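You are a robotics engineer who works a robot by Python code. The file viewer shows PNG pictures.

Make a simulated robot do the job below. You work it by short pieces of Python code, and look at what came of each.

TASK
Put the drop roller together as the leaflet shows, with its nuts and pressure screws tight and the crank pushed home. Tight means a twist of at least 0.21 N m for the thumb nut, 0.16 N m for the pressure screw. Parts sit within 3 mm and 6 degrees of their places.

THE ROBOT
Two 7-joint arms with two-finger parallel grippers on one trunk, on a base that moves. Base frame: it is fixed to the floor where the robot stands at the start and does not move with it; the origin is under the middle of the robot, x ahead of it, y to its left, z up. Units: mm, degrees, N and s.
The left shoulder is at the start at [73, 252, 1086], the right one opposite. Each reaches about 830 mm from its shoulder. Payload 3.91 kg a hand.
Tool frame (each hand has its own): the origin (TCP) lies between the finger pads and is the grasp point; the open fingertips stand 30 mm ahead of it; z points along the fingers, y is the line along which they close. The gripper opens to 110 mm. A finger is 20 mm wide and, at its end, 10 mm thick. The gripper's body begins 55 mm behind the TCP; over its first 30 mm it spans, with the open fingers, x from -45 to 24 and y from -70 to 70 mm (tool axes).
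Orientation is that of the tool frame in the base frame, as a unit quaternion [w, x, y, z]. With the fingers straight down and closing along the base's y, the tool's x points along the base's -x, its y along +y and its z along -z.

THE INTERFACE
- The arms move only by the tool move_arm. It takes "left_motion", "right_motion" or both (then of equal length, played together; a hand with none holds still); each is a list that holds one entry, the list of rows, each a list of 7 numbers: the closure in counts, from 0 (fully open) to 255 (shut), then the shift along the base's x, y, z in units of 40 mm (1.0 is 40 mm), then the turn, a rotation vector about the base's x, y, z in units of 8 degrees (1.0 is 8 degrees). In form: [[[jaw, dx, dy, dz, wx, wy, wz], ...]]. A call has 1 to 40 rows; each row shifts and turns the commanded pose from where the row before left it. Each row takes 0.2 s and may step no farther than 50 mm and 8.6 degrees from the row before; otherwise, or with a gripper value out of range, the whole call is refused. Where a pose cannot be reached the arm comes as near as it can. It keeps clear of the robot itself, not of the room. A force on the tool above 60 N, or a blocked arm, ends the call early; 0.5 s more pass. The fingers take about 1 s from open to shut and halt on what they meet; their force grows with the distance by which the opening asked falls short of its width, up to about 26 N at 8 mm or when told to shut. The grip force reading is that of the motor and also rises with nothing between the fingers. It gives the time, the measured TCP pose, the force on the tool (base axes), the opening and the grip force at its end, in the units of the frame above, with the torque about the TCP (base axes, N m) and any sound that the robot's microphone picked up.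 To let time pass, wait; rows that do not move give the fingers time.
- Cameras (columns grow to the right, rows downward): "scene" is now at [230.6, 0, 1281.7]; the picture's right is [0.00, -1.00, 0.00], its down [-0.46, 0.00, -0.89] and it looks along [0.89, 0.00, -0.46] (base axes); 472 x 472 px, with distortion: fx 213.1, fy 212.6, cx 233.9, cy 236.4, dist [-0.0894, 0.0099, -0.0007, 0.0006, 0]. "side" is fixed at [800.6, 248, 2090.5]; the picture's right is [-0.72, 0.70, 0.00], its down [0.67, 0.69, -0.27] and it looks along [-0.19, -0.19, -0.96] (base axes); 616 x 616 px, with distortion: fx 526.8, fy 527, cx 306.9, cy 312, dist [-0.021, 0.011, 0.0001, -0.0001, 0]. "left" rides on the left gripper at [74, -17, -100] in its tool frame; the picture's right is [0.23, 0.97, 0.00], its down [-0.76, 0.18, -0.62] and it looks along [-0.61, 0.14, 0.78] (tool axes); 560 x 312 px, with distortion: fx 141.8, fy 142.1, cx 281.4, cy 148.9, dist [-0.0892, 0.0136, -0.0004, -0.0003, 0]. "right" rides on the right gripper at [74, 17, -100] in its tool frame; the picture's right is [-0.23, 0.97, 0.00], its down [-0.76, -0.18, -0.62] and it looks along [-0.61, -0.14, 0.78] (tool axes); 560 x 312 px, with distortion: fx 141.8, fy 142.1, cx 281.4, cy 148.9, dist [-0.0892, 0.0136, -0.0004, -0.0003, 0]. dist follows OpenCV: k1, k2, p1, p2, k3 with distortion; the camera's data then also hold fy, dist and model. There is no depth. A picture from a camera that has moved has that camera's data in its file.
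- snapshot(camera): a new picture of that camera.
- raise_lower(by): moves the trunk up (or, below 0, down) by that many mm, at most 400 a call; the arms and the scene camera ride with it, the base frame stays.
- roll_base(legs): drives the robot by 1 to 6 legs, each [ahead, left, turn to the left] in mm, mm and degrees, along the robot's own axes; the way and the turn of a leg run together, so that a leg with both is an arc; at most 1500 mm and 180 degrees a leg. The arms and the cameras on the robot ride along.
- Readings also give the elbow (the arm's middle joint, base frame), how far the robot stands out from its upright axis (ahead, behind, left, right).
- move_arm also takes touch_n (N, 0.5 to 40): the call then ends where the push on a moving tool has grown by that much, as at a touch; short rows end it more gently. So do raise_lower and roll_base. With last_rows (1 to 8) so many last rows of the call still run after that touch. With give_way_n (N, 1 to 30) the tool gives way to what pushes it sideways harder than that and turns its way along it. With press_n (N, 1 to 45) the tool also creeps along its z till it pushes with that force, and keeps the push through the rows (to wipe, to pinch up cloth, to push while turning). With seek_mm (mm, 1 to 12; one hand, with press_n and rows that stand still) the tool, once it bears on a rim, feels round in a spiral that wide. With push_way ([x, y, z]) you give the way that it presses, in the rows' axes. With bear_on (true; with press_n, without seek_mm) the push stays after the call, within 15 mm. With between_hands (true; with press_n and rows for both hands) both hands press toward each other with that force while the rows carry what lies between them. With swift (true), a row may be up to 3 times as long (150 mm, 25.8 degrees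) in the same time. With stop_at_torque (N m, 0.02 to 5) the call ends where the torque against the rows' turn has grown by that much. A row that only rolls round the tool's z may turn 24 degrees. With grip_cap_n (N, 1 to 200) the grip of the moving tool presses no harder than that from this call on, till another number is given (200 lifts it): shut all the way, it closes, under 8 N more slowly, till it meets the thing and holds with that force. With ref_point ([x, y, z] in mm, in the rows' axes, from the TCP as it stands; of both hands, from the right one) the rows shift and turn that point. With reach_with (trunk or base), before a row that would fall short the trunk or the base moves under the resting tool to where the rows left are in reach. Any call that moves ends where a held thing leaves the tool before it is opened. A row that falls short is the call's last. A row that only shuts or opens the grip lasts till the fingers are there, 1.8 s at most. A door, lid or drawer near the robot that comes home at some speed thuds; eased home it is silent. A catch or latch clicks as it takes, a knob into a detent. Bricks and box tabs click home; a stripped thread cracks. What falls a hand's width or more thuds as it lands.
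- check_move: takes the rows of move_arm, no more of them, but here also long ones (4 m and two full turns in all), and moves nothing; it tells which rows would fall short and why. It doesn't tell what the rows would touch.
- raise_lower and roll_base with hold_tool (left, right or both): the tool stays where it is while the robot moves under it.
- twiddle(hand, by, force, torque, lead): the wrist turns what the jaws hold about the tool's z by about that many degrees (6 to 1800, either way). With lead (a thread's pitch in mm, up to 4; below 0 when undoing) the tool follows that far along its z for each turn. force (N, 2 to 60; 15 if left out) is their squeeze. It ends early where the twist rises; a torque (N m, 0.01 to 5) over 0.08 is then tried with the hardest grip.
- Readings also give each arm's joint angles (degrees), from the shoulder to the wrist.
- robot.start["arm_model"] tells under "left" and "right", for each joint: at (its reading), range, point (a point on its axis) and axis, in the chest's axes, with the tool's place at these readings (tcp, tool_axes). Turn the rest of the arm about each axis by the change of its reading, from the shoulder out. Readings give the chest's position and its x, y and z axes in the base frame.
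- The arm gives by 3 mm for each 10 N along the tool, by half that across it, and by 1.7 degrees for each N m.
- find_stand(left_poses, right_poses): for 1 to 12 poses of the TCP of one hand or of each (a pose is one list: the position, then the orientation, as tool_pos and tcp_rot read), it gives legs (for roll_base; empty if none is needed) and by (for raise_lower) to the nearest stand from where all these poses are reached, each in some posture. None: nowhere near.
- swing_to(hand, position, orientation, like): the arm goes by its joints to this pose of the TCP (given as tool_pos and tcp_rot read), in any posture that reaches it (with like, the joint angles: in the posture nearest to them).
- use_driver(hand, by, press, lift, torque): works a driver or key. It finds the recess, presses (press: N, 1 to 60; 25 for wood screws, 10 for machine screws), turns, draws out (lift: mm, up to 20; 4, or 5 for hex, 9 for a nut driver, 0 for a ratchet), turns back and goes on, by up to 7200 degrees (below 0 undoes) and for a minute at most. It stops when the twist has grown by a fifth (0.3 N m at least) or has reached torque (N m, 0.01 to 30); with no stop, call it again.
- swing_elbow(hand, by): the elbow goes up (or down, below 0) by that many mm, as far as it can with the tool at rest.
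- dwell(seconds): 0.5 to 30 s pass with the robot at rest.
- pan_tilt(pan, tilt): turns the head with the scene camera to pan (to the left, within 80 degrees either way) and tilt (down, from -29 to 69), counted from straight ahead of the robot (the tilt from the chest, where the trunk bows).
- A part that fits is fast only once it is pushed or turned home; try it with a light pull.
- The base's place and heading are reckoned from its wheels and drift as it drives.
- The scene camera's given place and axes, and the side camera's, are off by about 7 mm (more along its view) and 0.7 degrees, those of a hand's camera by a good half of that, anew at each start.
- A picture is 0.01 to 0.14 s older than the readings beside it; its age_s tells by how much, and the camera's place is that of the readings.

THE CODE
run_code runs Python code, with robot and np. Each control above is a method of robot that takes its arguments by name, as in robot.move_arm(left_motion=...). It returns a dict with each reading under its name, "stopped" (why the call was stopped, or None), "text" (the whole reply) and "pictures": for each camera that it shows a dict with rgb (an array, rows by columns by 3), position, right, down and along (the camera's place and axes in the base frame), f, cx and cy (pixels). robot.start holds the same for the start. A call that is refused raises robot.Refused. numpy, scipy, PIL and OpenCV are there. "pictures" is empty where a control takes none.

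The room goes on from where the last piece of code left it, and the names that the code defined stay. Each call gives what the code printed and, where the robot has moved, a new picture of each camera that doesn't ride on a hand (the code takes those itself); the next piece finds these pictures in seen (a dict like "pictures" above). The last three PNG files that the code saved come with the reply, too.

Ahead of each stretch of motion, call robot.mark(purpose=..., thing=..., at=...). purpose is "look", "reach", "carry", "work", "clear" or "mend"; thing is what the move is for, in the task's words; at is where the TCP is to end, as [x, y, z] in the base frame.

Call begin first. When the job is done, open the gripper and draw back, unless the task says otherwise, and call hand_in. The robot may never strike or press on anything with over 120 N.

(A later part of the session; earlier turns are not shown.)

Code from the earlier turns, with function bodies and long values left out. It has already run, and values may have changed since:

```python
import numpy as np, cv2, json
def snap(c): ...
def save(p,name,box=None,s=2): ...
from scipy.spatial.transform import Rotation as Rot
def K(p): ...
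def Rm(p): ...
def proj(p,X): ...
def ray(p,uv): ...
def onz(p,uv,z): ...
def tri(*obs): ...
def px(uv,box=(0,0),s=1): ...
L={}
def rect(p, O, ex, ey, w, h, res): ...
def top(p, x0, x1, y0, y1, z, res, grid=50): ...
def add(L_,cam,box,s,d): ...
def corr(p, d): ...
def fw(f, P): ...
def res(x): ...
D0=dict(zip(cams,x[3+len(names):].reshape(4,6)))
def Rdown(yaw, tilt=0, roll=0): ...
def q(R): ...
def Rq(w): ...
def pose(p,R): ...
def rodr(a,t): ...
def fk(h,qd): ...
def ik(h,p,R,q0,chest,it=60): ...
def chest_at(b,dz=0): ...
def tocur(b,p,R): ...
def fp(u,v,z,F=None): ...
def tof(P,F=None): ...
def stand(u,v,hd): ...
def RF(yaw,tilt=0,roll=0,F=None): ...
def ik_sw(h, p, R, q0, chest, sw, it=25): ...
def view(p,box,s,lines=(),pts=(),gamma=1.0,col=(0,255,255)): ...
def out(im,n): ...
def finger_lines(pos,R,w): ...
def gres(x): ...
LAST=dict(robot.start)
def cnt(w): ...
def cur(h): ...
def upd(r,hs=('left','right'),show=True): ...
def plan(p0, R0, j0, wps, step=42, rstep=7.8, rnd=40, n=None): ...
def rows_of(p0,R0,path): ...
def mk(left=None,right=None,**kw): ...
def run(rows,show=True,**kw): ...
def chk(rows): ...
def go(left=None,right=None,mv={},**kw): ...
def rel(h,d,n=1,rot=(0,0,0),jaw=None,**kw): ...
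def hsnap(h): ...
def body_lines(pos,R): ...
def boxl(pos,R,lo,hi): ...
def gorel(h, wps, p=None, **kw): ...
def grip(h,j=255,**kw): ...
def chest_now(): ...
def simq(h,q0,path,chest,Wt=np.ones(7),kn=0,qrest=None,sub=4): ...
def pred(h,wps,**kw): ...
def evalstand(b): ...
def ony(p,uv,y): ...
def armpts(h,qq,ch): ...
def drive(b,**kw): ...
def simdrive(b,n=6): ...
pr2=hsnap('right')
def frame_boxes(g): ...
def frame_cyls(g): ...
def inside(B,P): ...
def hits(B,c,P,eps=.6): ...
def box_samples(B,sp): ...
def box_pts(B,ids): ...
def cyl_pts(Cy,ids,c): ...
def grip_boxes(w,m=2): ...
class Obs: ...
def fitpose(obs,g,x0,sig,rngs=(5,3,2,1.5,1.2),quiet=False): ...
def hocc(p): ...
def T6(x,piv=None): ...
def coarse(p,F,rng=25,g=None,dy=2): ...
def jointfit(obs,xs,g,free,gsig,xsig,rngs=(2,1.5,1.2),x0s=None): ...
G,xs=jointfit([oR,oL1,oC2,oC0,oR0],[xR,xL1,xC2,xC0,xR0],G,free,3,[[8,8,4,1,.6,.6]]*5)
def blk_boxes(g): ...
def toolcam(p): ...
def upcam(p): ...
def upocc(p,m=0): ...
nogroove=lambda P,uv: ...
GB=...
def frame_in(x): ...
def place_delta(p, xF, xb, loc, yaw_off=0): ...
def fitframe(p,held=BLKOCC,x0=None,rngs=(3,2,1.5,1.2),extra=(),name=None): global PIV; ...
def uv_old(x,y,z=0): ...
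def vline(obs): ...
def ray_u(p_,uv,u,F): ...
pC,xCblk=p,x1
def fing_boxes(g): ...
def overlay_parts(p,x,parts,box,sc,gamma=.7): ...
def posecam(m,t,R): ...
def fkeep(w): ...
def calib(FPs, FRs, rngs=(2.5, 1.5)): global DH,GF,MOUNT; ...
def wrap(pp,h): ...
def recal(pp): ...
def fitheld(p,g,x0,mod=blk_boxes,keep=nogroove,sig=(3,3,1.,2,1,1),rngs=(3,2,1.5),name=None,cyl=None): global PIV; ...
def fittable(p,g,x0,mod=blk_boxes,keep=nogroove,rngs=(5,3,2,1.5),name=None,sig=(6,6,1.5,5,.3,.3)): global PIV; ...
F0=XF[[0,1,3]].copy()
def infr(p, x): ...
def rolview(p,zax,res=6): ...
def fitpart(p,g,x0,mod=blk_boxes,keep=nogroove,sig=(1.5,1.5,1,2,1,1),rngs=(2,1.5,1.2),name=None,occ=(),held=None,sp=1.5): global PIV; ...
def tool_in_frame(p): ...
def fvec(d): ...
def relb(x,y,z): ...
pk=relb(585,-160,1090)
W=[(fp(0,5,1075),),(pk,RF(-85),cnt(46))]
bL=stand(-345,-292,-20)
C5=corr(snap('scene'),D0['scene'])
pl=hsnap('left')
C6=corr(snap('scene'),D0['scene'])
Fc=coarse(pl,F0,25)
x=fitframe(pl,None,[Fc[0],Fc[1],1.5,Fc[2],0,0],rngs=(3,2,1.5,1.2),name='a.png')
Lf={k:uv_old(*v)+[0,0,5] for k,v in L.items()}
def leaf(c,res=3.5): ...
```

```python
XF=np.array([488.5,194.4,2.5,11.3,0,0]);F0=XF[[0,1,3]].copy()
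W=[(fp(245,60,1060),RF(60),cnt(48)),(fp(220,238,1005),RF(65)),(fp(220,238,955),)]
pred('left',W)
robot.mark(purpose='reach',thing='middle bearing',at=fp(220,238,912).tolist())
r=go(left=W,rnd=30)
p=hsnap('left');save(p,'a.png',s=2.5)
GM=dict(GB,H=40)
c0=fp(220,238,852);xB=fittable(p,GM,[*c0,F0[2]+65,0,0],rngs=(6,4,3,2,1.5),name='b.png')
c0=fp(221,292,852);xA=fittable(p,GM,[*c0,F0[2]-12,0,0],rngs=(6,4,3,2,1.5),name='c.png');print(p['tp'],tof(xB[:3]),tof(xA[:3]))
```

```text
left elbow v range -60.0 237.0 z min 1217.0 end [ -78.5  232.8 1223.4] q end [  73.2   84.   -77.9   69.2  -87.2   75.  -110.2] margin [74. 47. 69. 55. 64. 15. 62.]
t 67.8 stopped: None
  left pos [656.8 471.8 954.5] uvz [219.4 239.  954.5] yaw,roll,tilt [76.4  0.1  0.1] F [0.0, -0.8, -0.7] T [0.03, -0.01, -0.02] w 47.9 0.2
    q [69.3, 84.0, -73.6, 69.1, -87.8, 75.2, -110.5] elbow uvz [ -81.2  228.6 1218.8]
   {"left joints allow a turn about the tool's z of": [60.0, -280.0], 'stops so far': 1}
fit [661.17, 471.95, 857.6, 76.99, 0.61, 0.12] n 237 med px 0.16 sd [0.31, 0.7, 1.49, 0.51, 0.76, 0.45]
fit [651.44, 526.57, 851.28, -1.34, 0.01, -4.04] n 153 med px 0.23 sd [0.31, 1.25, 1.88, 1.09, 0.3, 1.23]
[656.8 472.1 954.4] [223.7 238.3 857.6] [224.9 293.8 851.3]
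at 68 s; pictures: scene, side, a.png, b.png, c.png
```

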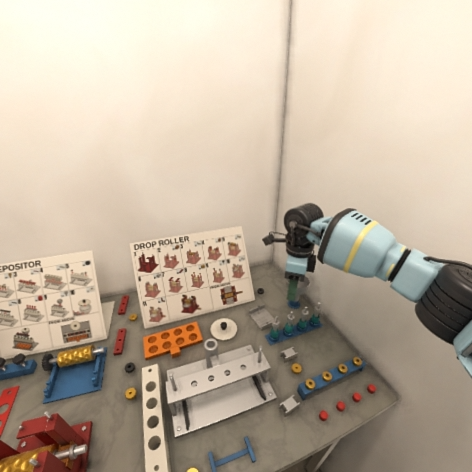

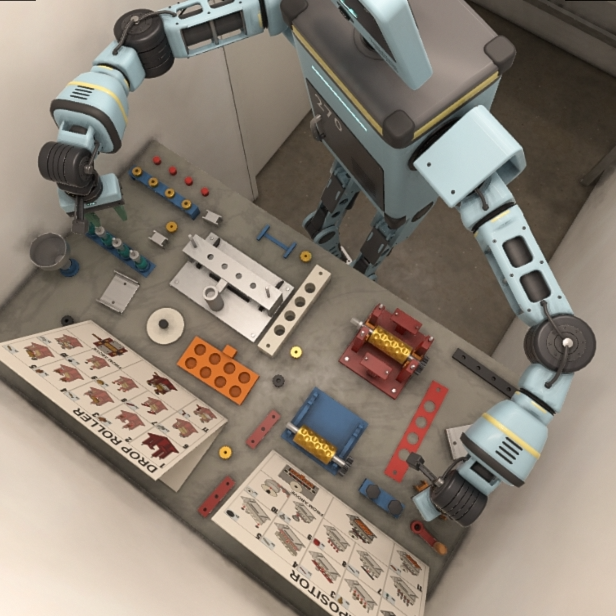

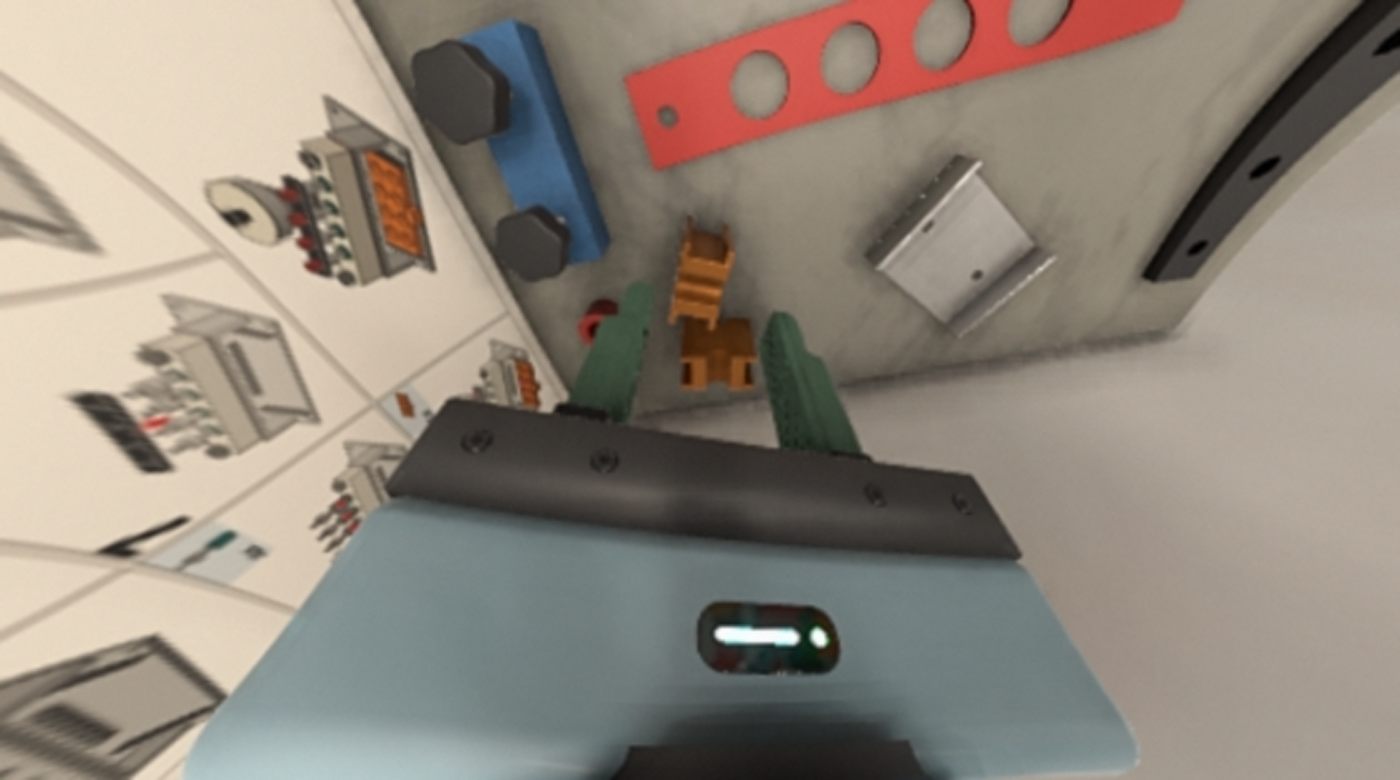

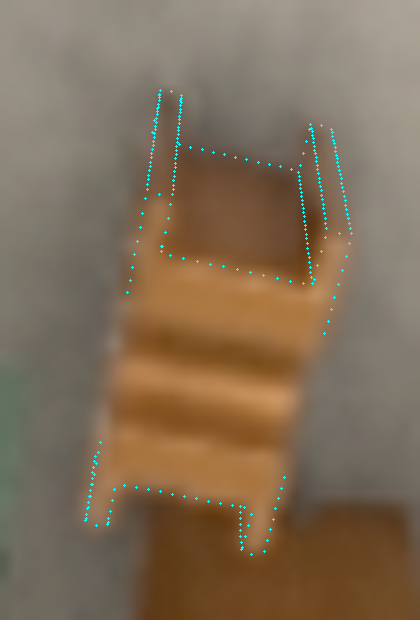

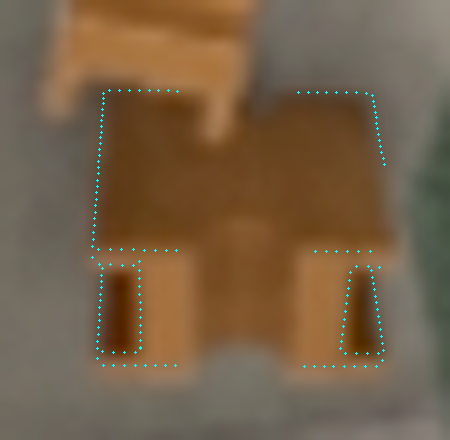

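```python
PIV=(0,0,0)
oB=Obs(p,blk_boxes,None,hocc(p),1.5,nogroove);oA=Obs(p,blk_boxes,None,hocc(p)+[(*T6(xB),blk_boxes(dict(GM,H=44)))],1.5,nogroove)
GM,xs=jointfit([oB,oA],[[661.2,472,852.5,77,0,0],[651.4,526.5,852.5,-1.3,0,0]],dict(GM,H=43),['H'],3,[[4,4,.7,3,.1,.1]]*2,rngs=(3,2,1.5,1.2))
xB,xA=xs
out(oA.draw(GM,*T6(xA),box=(255,75,315,165),sc=12,im=oB.draw(GM,*T6(xB),box=(255,75,315,165),sc=12)),'a.png')
pB=p
out(top(infr(p,XF),0,340,140,400,850.3,3.3,20),'b.png')
```

```text
{'H': 43.89}
[661.49, 473.07, 852.48, 76.81, -0.01, -0.01] 0.15
[651.42, 529.47, 847.62, -0.68, 0.0, -0.0] 0.13
at 68 s; pictures: a.png, b.png
```

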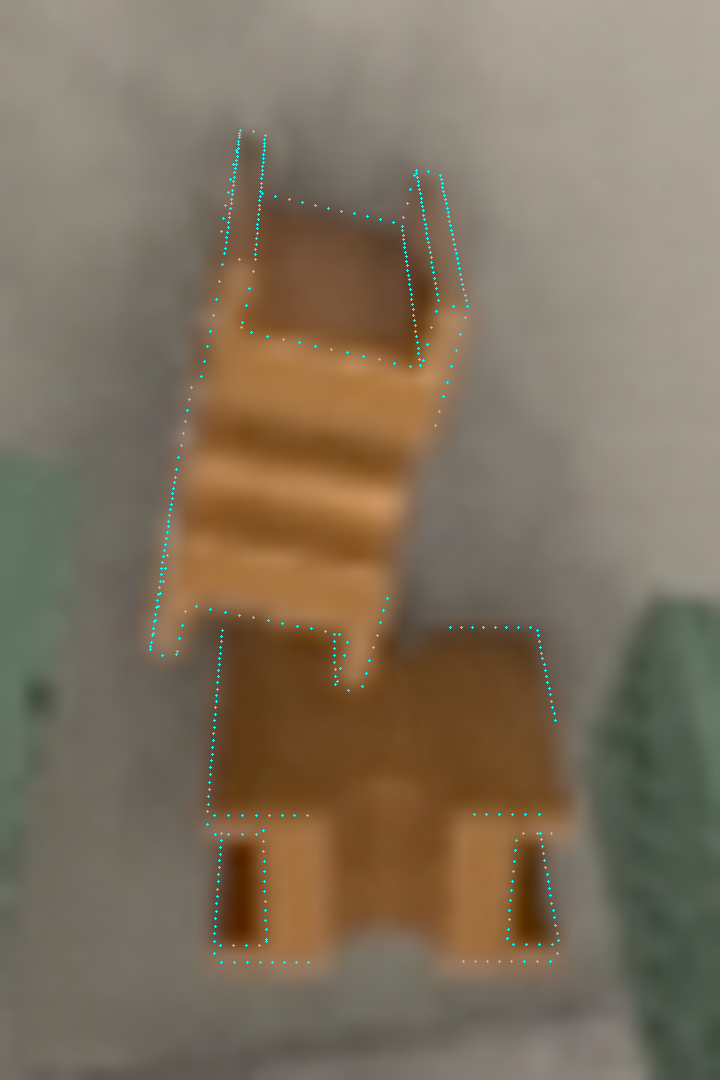

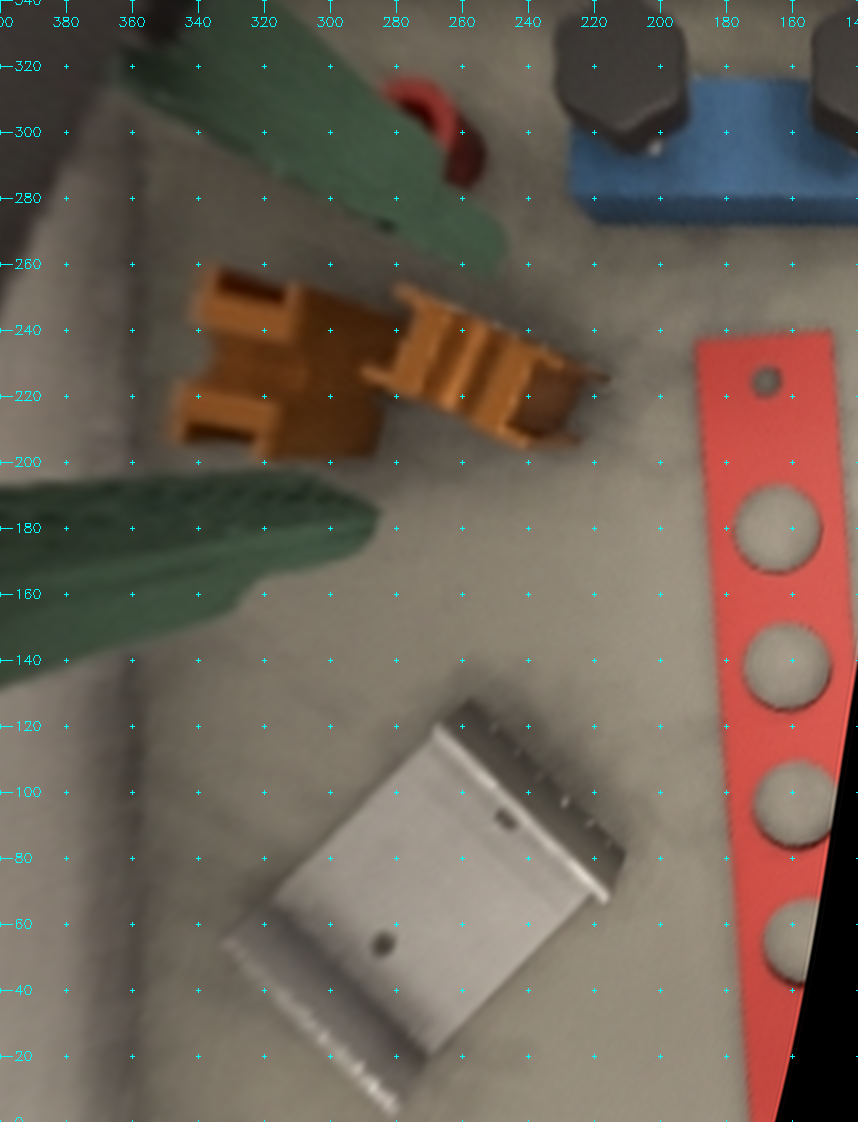

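```python
GM['H']=43.
g0=np.array([661.4,472.9,912.5])
robot.mark(purpose='reach',thing='middle bearing',at=g0.tolist())
gorel('left',[(g0+[0,0,22],Rdown(76.8),cnt(42)),(g0,)],pB,step=22,rnd=10)
grip('left')
pg=hsnap('left');xb=fitheld(pg,GM,[0,0,-60,0,0,0],name='a.png',sig=(3,3,1.5,2,1,1))
W=[(g0+[0,0,70],),(fp(110,140,1098),RF(30)),(fp(5,66,1098),RF(0)),(fp(0,62,1066),)]
Q,E=pred('left',W);print(chk(mk(left=W)))
```

```text
t 69.0 stopped: None
  left pos [662.4 471.  912.3] uvz [224.7 237.2 912.3] yaw,roll,tilt [76.7  0.1  0.1] F [-0.1, -0.4, -0.3] T [0.01, 0.03, 0.02] w 42.0 0.1
    q [65.6, 80.3, -74.9, 64.5, -86.7, 70.0, -111.5] elbow uvz [ -67.3  225.1 1205.4]
   {"left joints allow a turn about the tool's z of": [60.0, -280.0], 'stops so far': 1}
t 69.5 stopped: None
  left pos [662.2 471.2 912.3] uvz [224.6 237.4 912.3] yaw,roll,tilt [76.7  0.1  0.1] F [-0.6, -0.2, 0.7] T [0.01, -0.01, -0.01] w 24.0 26.6
    q [65.6, 80.3, -74.9, 64.5, -86.7, 70.0, -111.5] elbow uvz [ -67.3  225.1 1205.4]
   {'left_mean force': [-0.32, -0.22, 0.26], 'right_mean force': [0.13, -0.25, -0.08], "left joints allow a turn about the tool's z of": [60.0, -280.0], 'stops so far': 1}
fit [1.82, -0.06, -59.76, 0.75, 0.02, 0.29] n 218 med px 0.13 sd [0.47, 0.35, 0.86, 0.49, 0.5, 0.46]
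left elbow v range 226.0 275.0 z min 1212.0 end [-219.8  275.1 1295.1] q end [  77.8  112.2  -70.7  140.4  -86.1   82.3 -130.3] margin [90. 35. 73.  4. 75. 25. 41.]
every row is in reach
at 70 s; pictures: scene, side, a.png
```

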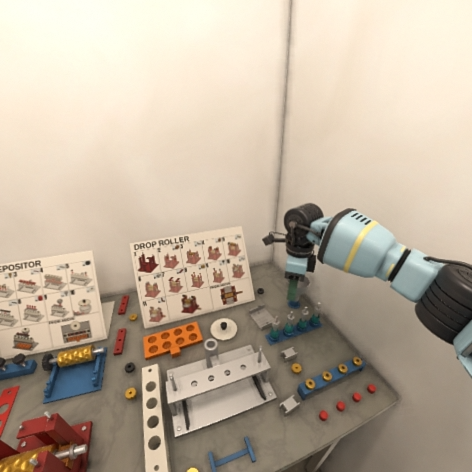

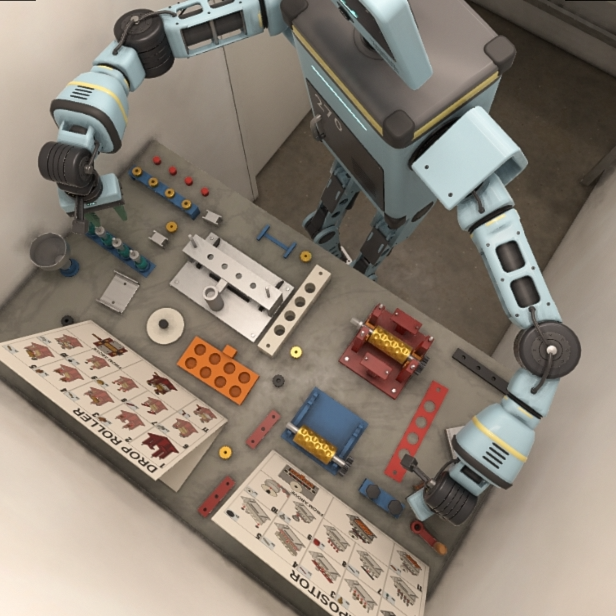

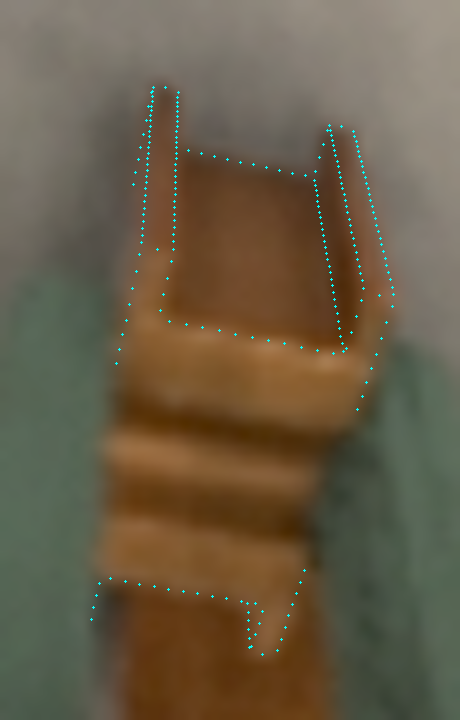

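```python
for n,tg,yw in [('hR hover',(0,-62,1066),0),('hR high',(0,-62,1098),0),('hR low',(0,-62,992),0),('mid hover',(0,0,1042),90),('mid high',(0,0,1080),90),('hL',(0,62,1066),0)]:
    W=[(g0+[0,0,70],),(fp(120,tg[1]+40,1098),RF(30)),(fp(*tg),RF(yw))]
    print(n,chk(mk(left=W)));pred('left',W)
```

```text
hR hover left hand would fall short: row 15 (row 15: joint 4 at its end (1 is at the shoulder); short by 10.0 mm and 2.0 degrees; the last pose is in reach with the trunk moved by -150.0 mm; with reach_with the robot looks for a place from which the rows are in reach)
left elbow v range 226.0 247.0 z min 1212.0 end [ -81.7  235.3 1238.6] q end [ 78.3  85.2 -65.  144.  -88.7  93.1 -99.8] margin [89. 57. 73.  0. 73. 17. 61.]
hR high left hand would fall short: row 15 (row 15: joint 4 at its end (1 is at the shoulder); short by 6.0 mm and 1.0 degrees; the last pose is in reach with the trunk moved by -150.0 mm; with reach_with the robot looks for a place from which the rows are in reach)
left elbow v range 226.0 247.0 z min 1212.0 end [ -78.1  233.3 1243.4] q end [ 82.5  84.5 -61.3 144.  -82.1  97.6 -99.2] margin [87. 57. 73.  0. 73. 16. 61.]
hR low every row is in reach
left elbow v range 226.0 247.0 z min 1212.0 end [ -80.1  233.4 1222.3] q end [  69.    84.2  -73.5  143.9 -103.8   83.8  -99.7] margin [89. 57. 73.  0. 60. 18. 61.]
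mid hover left hand would fall short: row 17 (row 17: joint 4 at its end (1 is at the shoulder); short by 3.0 mm and 1.0 degrees; the last pose is in reach with the trunk moved by -200.0 mm; with reach_with the robot looks for a place from which the rows are in reach)
left elbow v range 227.0 265.0 z min 1213.0 end [-153.4  265.3 1269.9] q end [ 74.4  99.9 -70.  144.  -92.1  83.1 -24.4] margin [90. 47. 73.  0. 72. 20. 61.]
mid high every row is in reach
left elbow v range 227.0 266.0 z min 1213.0 end [-156.6  266.1 1271.7] q end [ 78.6 100.2 -64.5 144.  -84.6  89.2 -24.9] margin [90. 47. 73.  0. 74. 19. 61.]
hL every row is in reach
left elbow v range 227.0 275.0 z min 1213.0 end [-219.8  275.1 1295.4] q end [  77.7  112.2  -70.7  140.4  -86.1   82.3 -130.3] margin [92. 35. 73.  4. 75. 23. 42.]
at 70 s; pictures: scene, side
```

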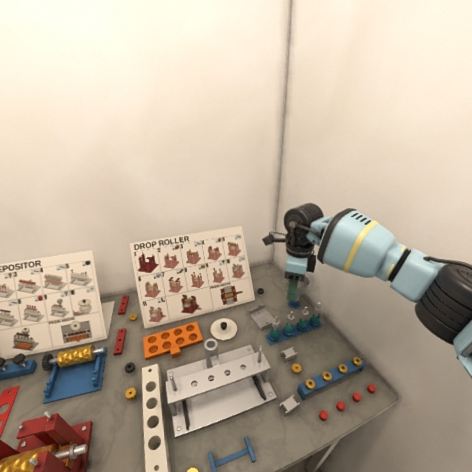

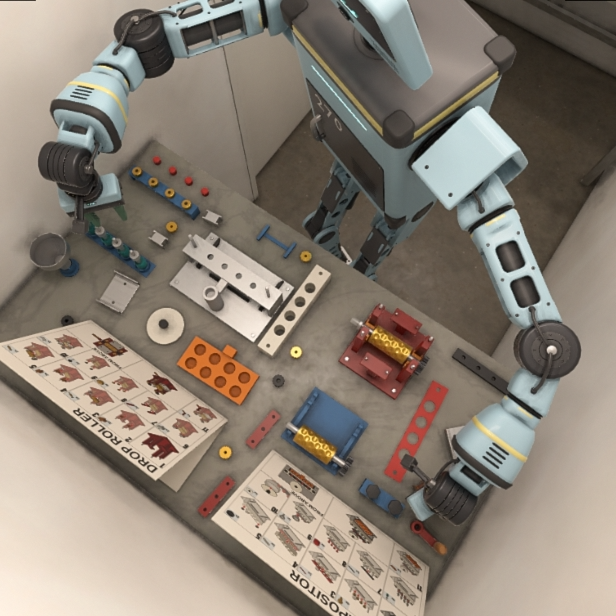

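```python
W=[(g0+[0,0,70],),(fp(110,140,1098),RF(30)),(fp(8,68,1098),RF(0)),(fp(2,62,1066),)]
robot.mark(purpose='carry',thing='middle bearing',at=fp(2,62,992).tolist())
r=go(left=W,rnd=25,step=36)
MIDOCC=np.array([((-26,-14,15),(24,14,62))],float)
p=hsnap('left');xF=fitframe(p,MIDOCC,rngs=(5,3,2,1.5,1.2),name='a.png');xb=fitheld(p,GM,xb,name='b.png');save(p,'c.png',s=2.5)
pn,Rn=place_delta(p,xF,xb,(0,62,G['zp']+4))
```

```text
t 72.8 stopped: None
  left pos [ 478.3  255.5 1067. ] uvz [   2.    61.9 1067. ] yaw,roll,tilt [11.7  0.1  0.1] F [-0.2, 0.0, -3.2] T [0.01, 0.03, 0.0] w 24.0 26.3
    q [82.3, 111.5, -73.8, 140.2, -86.6, 84.4, -129.8] elbow uvz [-218.2  277.7 1286.9]
   {"left joints allow a turn about the tool's z of": [40.0, -300.0], 'stops so far': 1}
fit [489.61, 195.85, 0.77, 11.17, 0.18, 0.08] n 792 med px 0.2 sd [0.15, 0.14, 0.31, 0.11, 0.1, 0.13]
fit [1.63, 0.15, -61.03, 0.03, 1.0, 0.55] n 172 med px 0.13 sd [0.61, 0.4, 0.87, 0.49, 0.59, 0.51]
shift [-1.   1.2 -6.2] turn -0.59
at 73 s; pictures: scene, side, a.png, b.png, c.png
```

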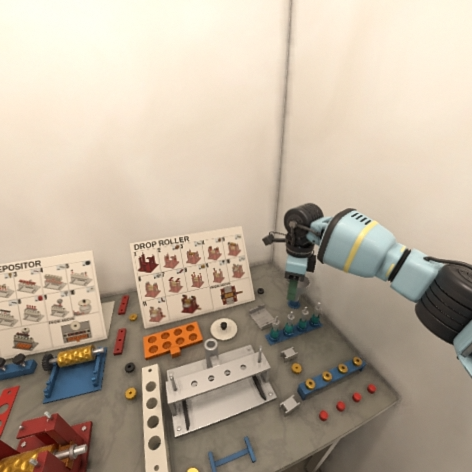

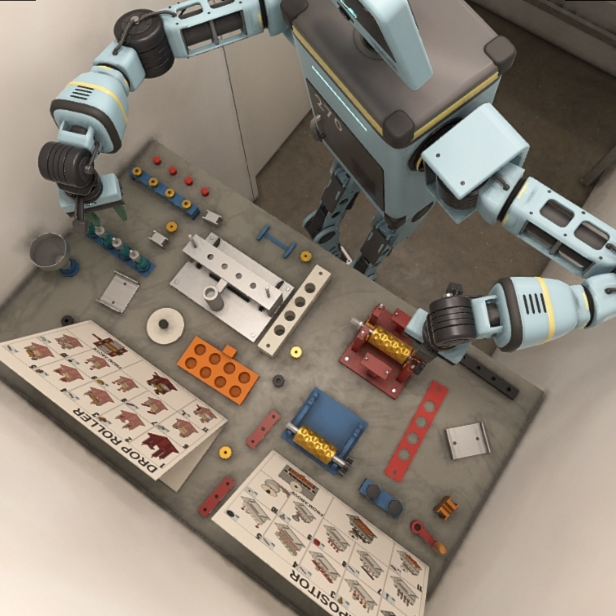

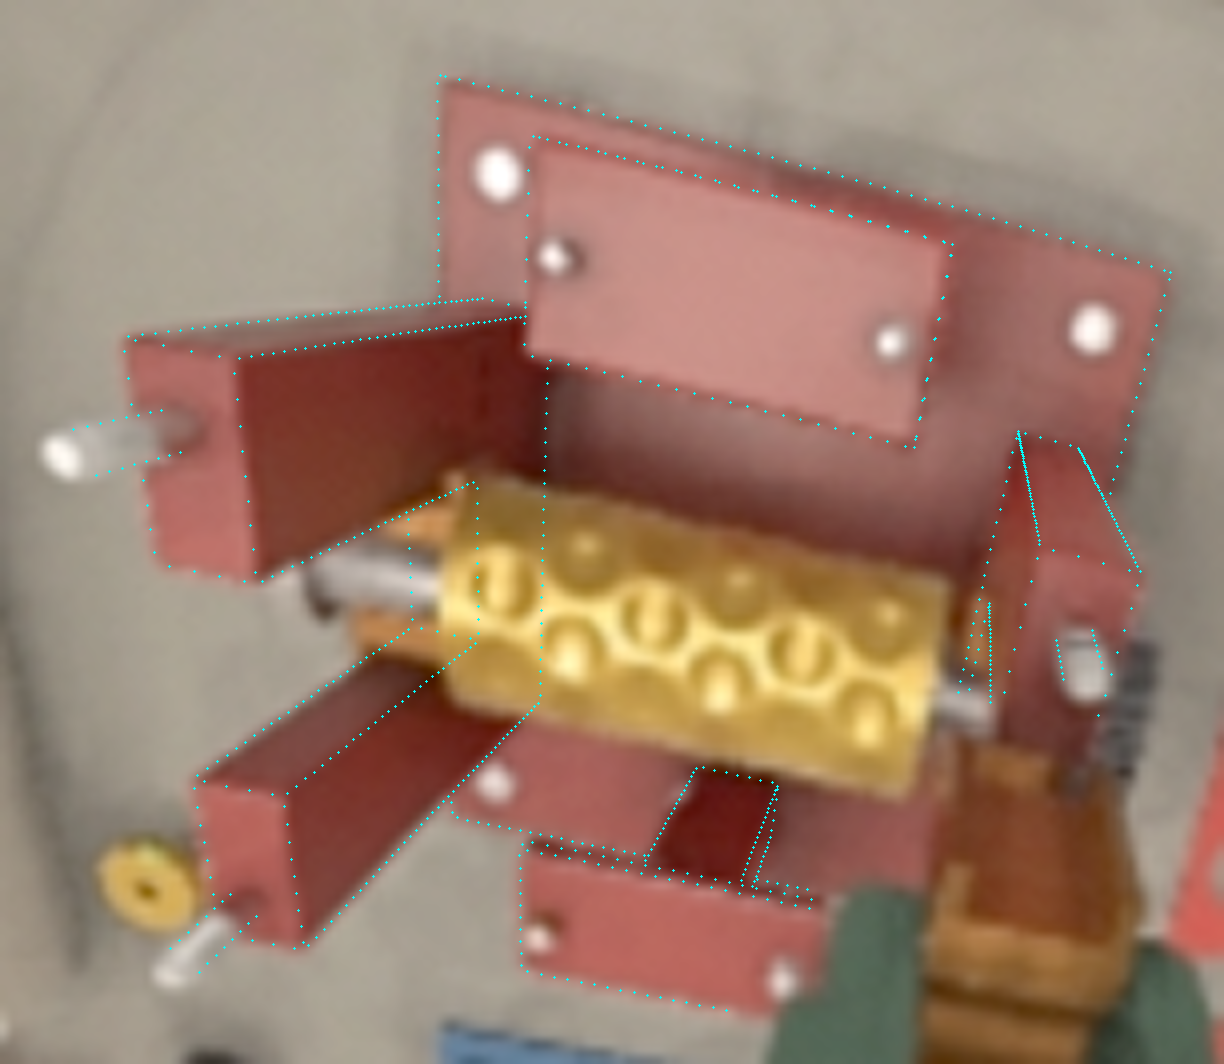

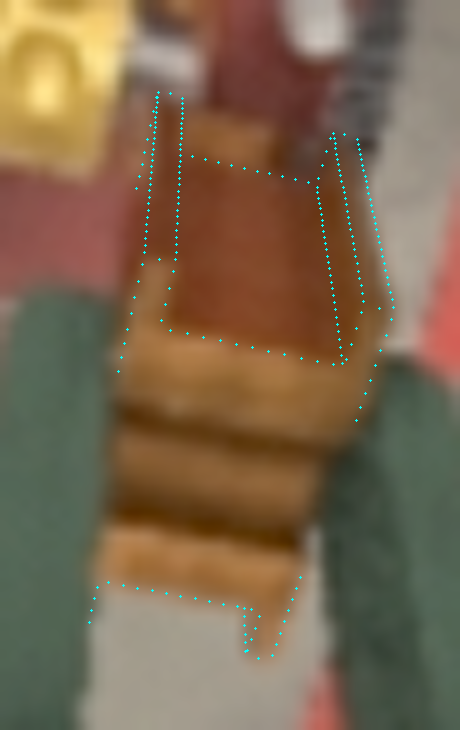

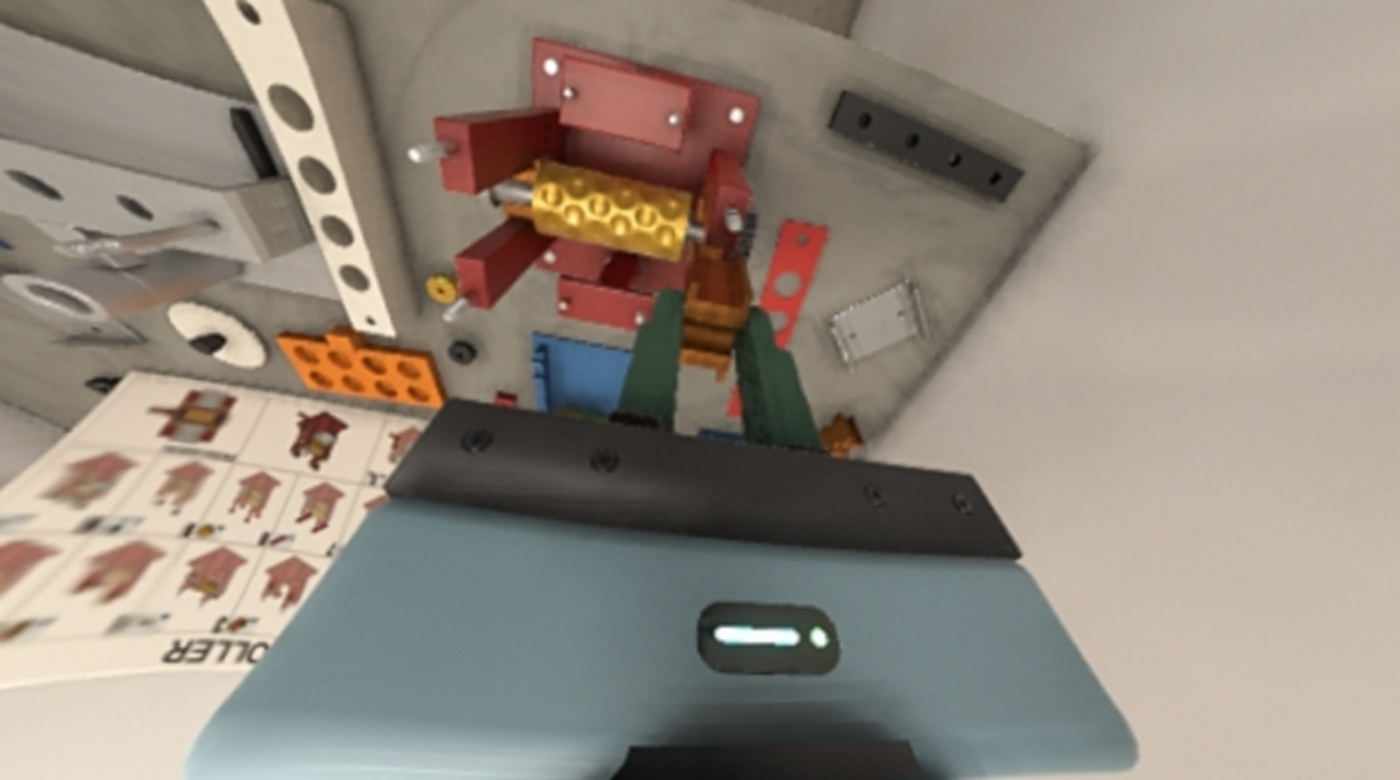

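```python
xb=np.array([1.8,0.1,-60.4,0.3,0,0]);pn,Rn=place_delta(p,xF,xb,(-0.2,62,G['zp']+4))
zt=xF[2]+924+60.4
r=gorel('left',[(pn,Rn),(np.r_[pn[:2],zt],)],p,step=5,rnd=1.5,mv=dict(touch_n=7))
p2=hsnap('left');x=fitframe(p2,MIDOCC,x0=xF,name='a.png');print(tool_in_frame(p2));place_delta(p2,x,xb,(0,62,927));
```

```text
shift [-1.4  1.2 -6.8] turn -0.86
t 76.8 stopped: stopped in row 18 (left hand): the force on the tool changed by as much as was asked; the commanded pose now lies on the row's line, as far along as the tool got
  left pos [476.7 256.2 989.3] uvz [  0.5  62.9 989.3] yaw,roll,tilt [10.8  0.  -0. ] F [0.1, 0.1, -2.5] T [-0.01, 0.02, 0.0] w 24.0 26.0
    q [74.6, 108.7, -84.9, 138.8, -99.7, 71.0, -128.1] elbow uvz [-199.4  274.9 1281.9]
   {"left joints allow a turn about the tool's z of": [40.0, -300.0], 'stops so far': 1, 'stopped in row 18 (left hand)': "the force on the tool changed by as much as was asked; the commanded pose now lies on the row's line, as far along as the tool got"}
fit [489.28, 195.51, 0.41, 11.07, 0.18, 0.07] n 694 med px 0.22 sd [0.11, 0.11, 0.14, 0.08, 0.07, 0.1]
(array([ -2.6,  62.2, 988.4]), array([-0.2, -0.2, -0.1]))
shift [ 0.6 -0.  -1. ] turn -0.11
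at 77 s; pictures: scene, side, a.png
```

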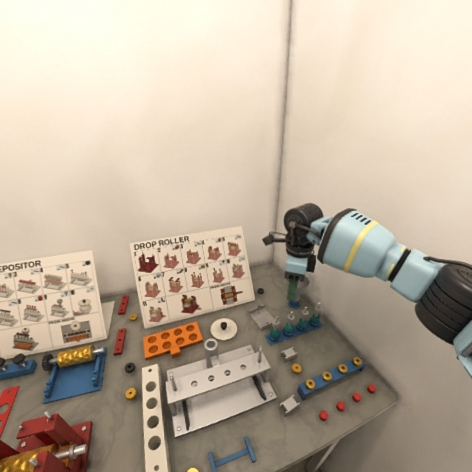

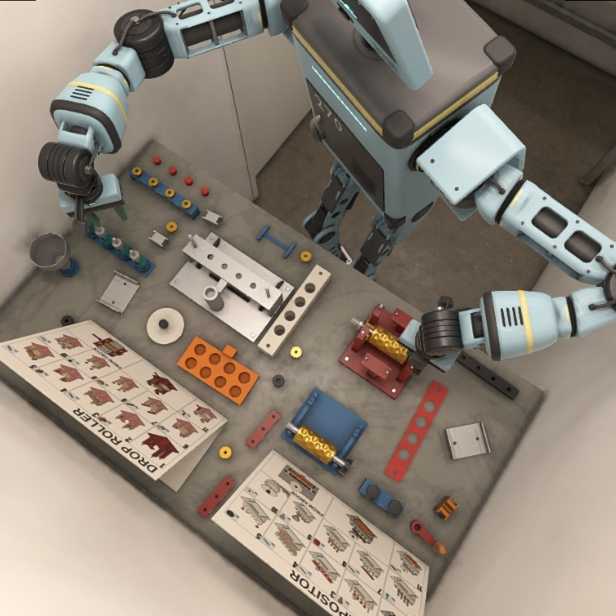

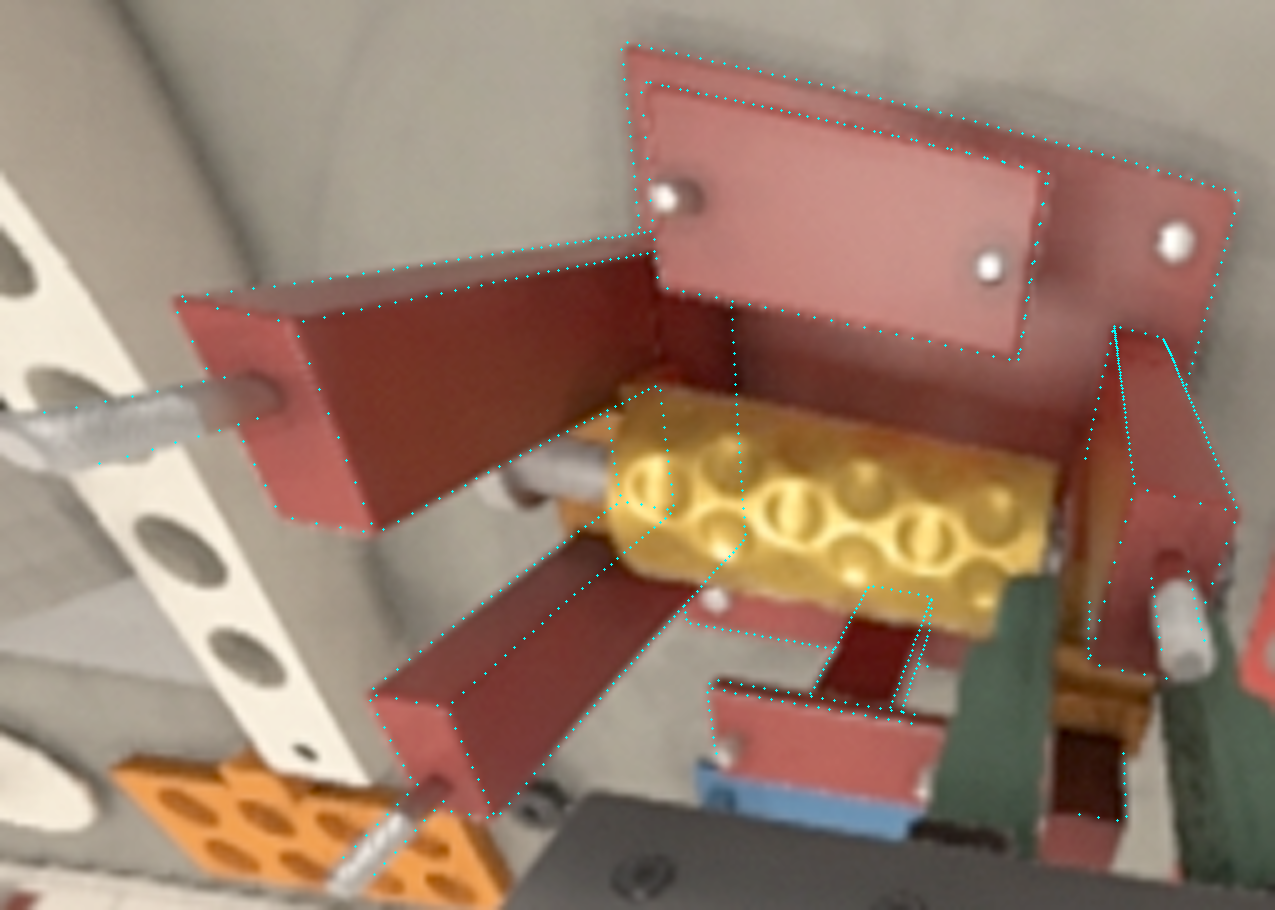

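```python
XF=np.array([489.4,195.6,1.0,11.12,0,0]);F0=XF[[0,1,3]].copy()
robot.mark(purpose='clear',thing='middle bearing',at=fp(0,62,1065).tolist())
grip('left',cnt(36))
uA=tof([651.4,527.3,0])[:2];print(uA)
RA=RF(168,0,-8);tipA=fp(uA[0],uA[1],888);gA=tipA-RA.apply([0,0,24]);print(tof(gA),RA.apply([0,0,1]))
W=[(fp(0,62,1062),),(fp(100,150,1070),RF(75),cnt(48)),(gA+[0,0,85]+fvec([0,-12,0]),RA),(gA+[0,0,45],)]
Q,E=pred('left',W+[(gA,)]);print(chk(mk(left=W+[(gA,)])))
robot.mark(purpose='reach',thing='second middle bearing',at=gA.tolist())
r=go(left=W,rnd=20)
p=hsnap('left');save(p,'a.png',s=2.5)
xA=fittable(p,GM,[651.4,527.3,852,-1,0,0],rngs=(4,3,2,1.5),name='b.png',sig=(6,6,1,5,.2,.2));print(p['tp'])
```

```text
t 77.4 stopped: None
  left pos [476.7 256.2 989.3] uvz [ -0.8  61.9 989.3] yaw,roll,tilt [10.8  0.1  0. ] F [-0.5, -0.3, 0.7] T [0.02, -0.03, 0.0] w 36.1 0.0
    q [74.5, 108.7, -84.9, 138.7, -99.8, 71.0, -128.1] elbow uvz [-201.4  273.3 1281.9]
   {'left_mean force': [-0.09, 0.12, -0.47], 'right_mean force': [0.21, 0.2, 0.17], "left joints allow a turn about the tool's z of": [40.0, -300.0], 'stops so far': 1}
[222.9 294.2]
[222.2 291.  911.8] [ 0.   0.1 -1. ]
left elbow v range 223.0 274.0 z min 1208.0 end [ -69.4  222.8 1207.8] q end [ 68.   80.7 -79.5  59.9 -91.7  67.  -11.3] margin [90. 36. 65.  4. 68. 30. 41.]
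every row is in reach
t 83.1 stopped: None
  left pos [650.3 524.5 956.8] uvz [221.3 291.7 956.8] yaw,roll,tilt [179.1  -8.3  -0.2] F [-0.5, 0.4, -0.3] T [0.01, 0.0, 0.0] w 47.5 0.0
    q [68.5, 84.4, -72.5, 64.4, -94.4, 73.5, -10.7] elbow uvz [ -81.3  229.8 1220.8]
   {"left joints allow a turn about the tool's z of": [160.0, -180.0], 'stops so far': 1}
fit [650.22, 527.24, 851.7, -1.24, -0.01, -0.04] n 253 med px 0.12 sd [0.45, 0.23, 1.03, 0.56, 0.2, 0.22]
[648.4 524.9 956.4]
at 83 s; pictures: scene, side, a.png, b.png
```

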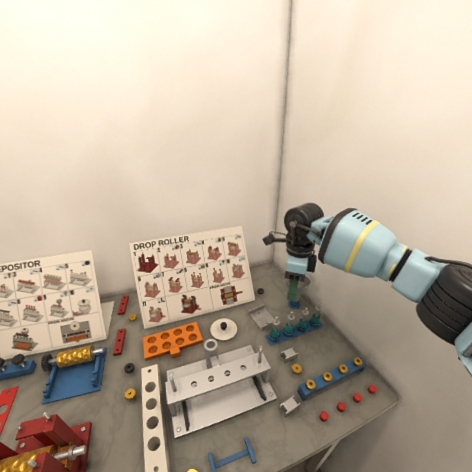

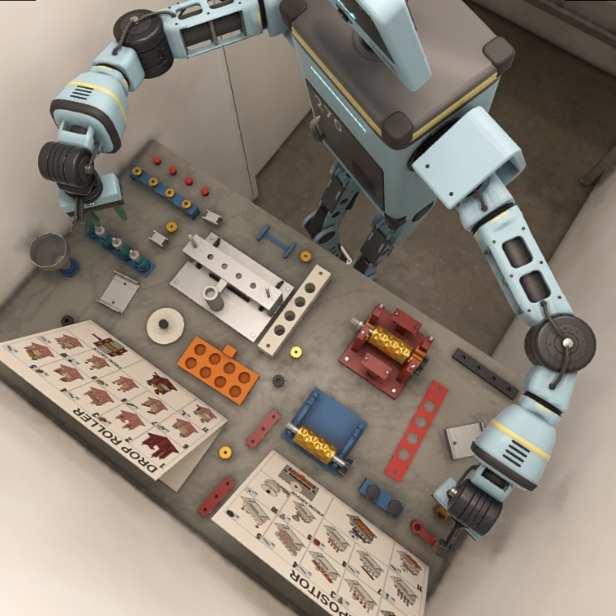

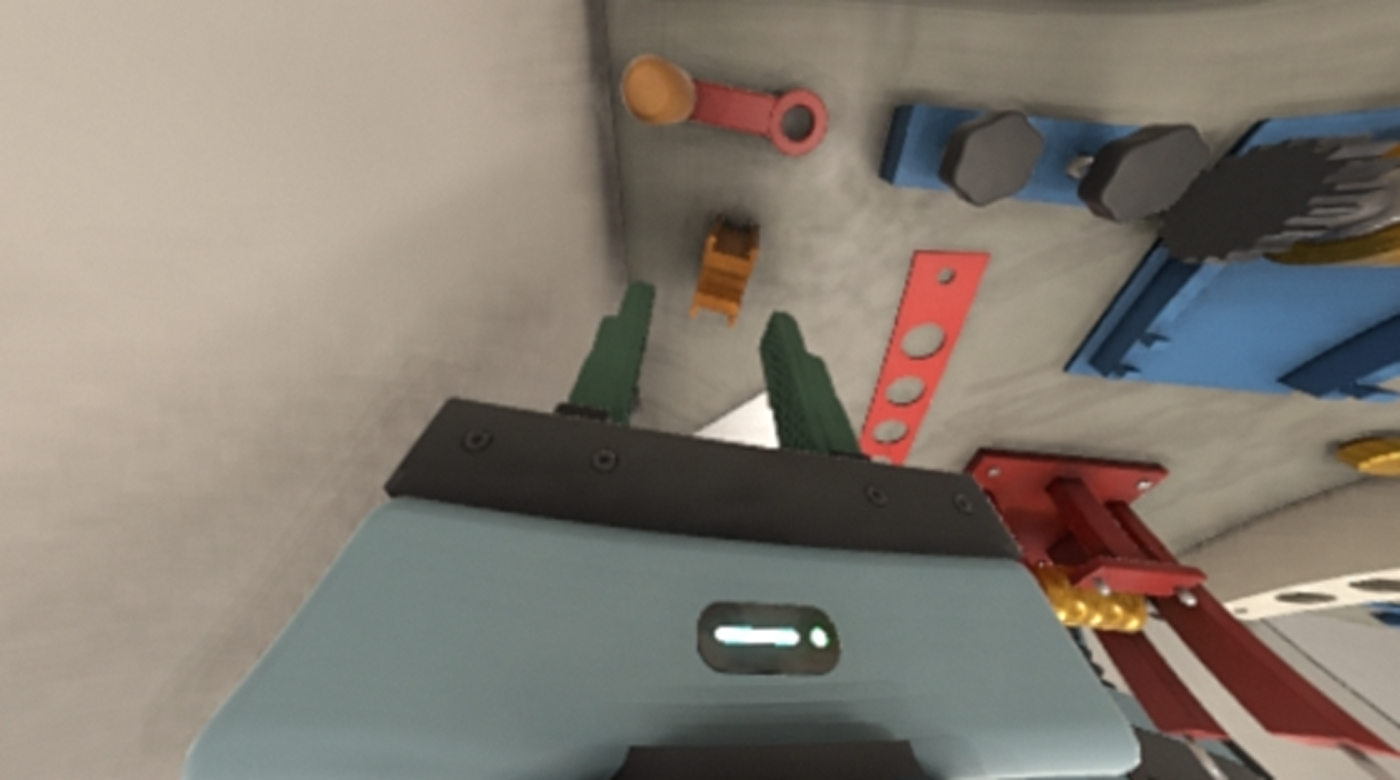

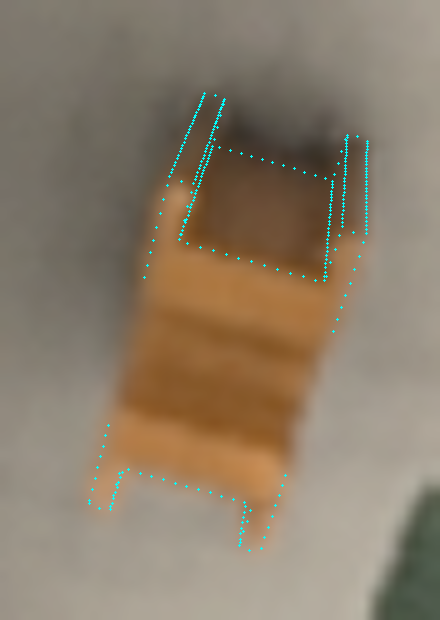

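```python
RA=Rdown(178.8,0,-8);gA=np.array([650.3,527.4,888])-RA.apply([0,0,23.5])
gorel('left',[(gA+[0,0,20],RA,cnt(42)),(gA,)],p,step=22,rnd=10)
grip('left')
if 22<LAST['left_gripper_width']<27.5:
    robot.mark(purpose='carry',thing='second middle bearing',at=fp(0,-62,992).tolist())
    W=[(gA+[0,0,60]+fvec([0,-8,0]),),(fp(170,160,1075),RF(175)),(fp(42,-55,1098),RF(180))]
    pred('left',W)
    r=go(left=W,rnd=25,step=36)
    p=hsnap('left');xb=fitheld(p,GM,[0,0,-60,0,0,0],name='b.png',sig=(3,3,1.5,2,1.5,1.5));xF=fitframe(p,MIDOCC,name='a.png')
    b=LAST['robot x, y, heading'];d=fvec([-36,-6,0]);bL2=(b[0]+d[0],b[1]+d[1],b[2]);simdrive(bL2,2)
```

```text
t 84.3 stopped: None
  left pos [651.1 524.4 911.9] uvz [222.1 291.4 911.9] yaw,roll,tilt [178.8  -8.    0.2] F [0.0, 1.6, 0.1] T [-0.06, 0.0, 0.01] w 41.5 0.1
    q [64.4, 80.6, -74.1, 59.8, -93.1, 68.2, -11.9] elbow uvz [ -71.9  222.9 1203.8]
   {"left joints allow a turn about the tool's z of": [160.0, -180.0], 'stops so far': 1}
t 84.8 stopped: None
  left pos [651.3 524.1 911.9] uvz [222.2 291.1 911.9] yaw,roll,tilt [178.8  -8.    0.2] F [0.0, 0.1, 0.4] T [-0.04, 0.01, 0.01] w 25.4 25.8
    q [64.4, 80.6, -74.1, 59.7, -93.0, 68.2, -11.9] elbow uvz [ -71.9  222.9 1203.8]
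   {'left_mean force': [-0.07, -0.12, 0.12], 'right_mean force': [0.01, 0.02, 0.21], "left joints allow a turn about the tool's z of": [160.0, -180.0], 'stops so far': 1}
left elbow v range 227.0 256.0 z min 1211.0 end [ -72.4  227.1 1236.7] q end [ 80.8  82.9 -59.5 136.6 -83.9  99.   73.6] margin [89. 52. 74.  7. 68. 16. 98.]
t 88.3 stopped: None
  left pos [ 541.7  149.5 1099. ] uvz [  42.4  -55.3 1099. ] yaw,roll,tilt [-169.3   -0.     0.1] F [0.4, -0.7, -2.6] T [-0.01, -0.03, -0.03] w 23.9 26.4
    q [83.2, 82.9, -63.4, 136.3, -84.5, 98.2, 72.9] elbow uvz [ -73.1  228.7 1242.9]
   {"left joints allow a turn about the tool's z of": [240.0, -90.0], 'stops so far': 1}
fit [-0.77, -0.05, -62.39, 0.72, 1.7, -0.2] n 193 med px 0.15 sd [0.69, 0.43, 0.92, 0.52, 0.69, 0.52]
fit [487.77, 196.64, 1.71, 10.94, -0.69, -0.27] n 712 med px 0.18 sd [0.32, 0.25, 0.56, 0.15, 0.16, 0.2]
L tcp [  42.4  -55.3 1099. ] el [ -73.1  228.7 1242.9] R tcp [ 147.5 -641.  1083.2] el [-150.7 -719.7 1241.5]
L tcp [   6.4  -61.3 1099. ] el [-109.1  222.7 1242.9] R tcp [ 111.5 -647.  1083.2] el [-186.7 -725.7 1241.5]
at 88 s; pictures: scene, side, b.png, a.png
```

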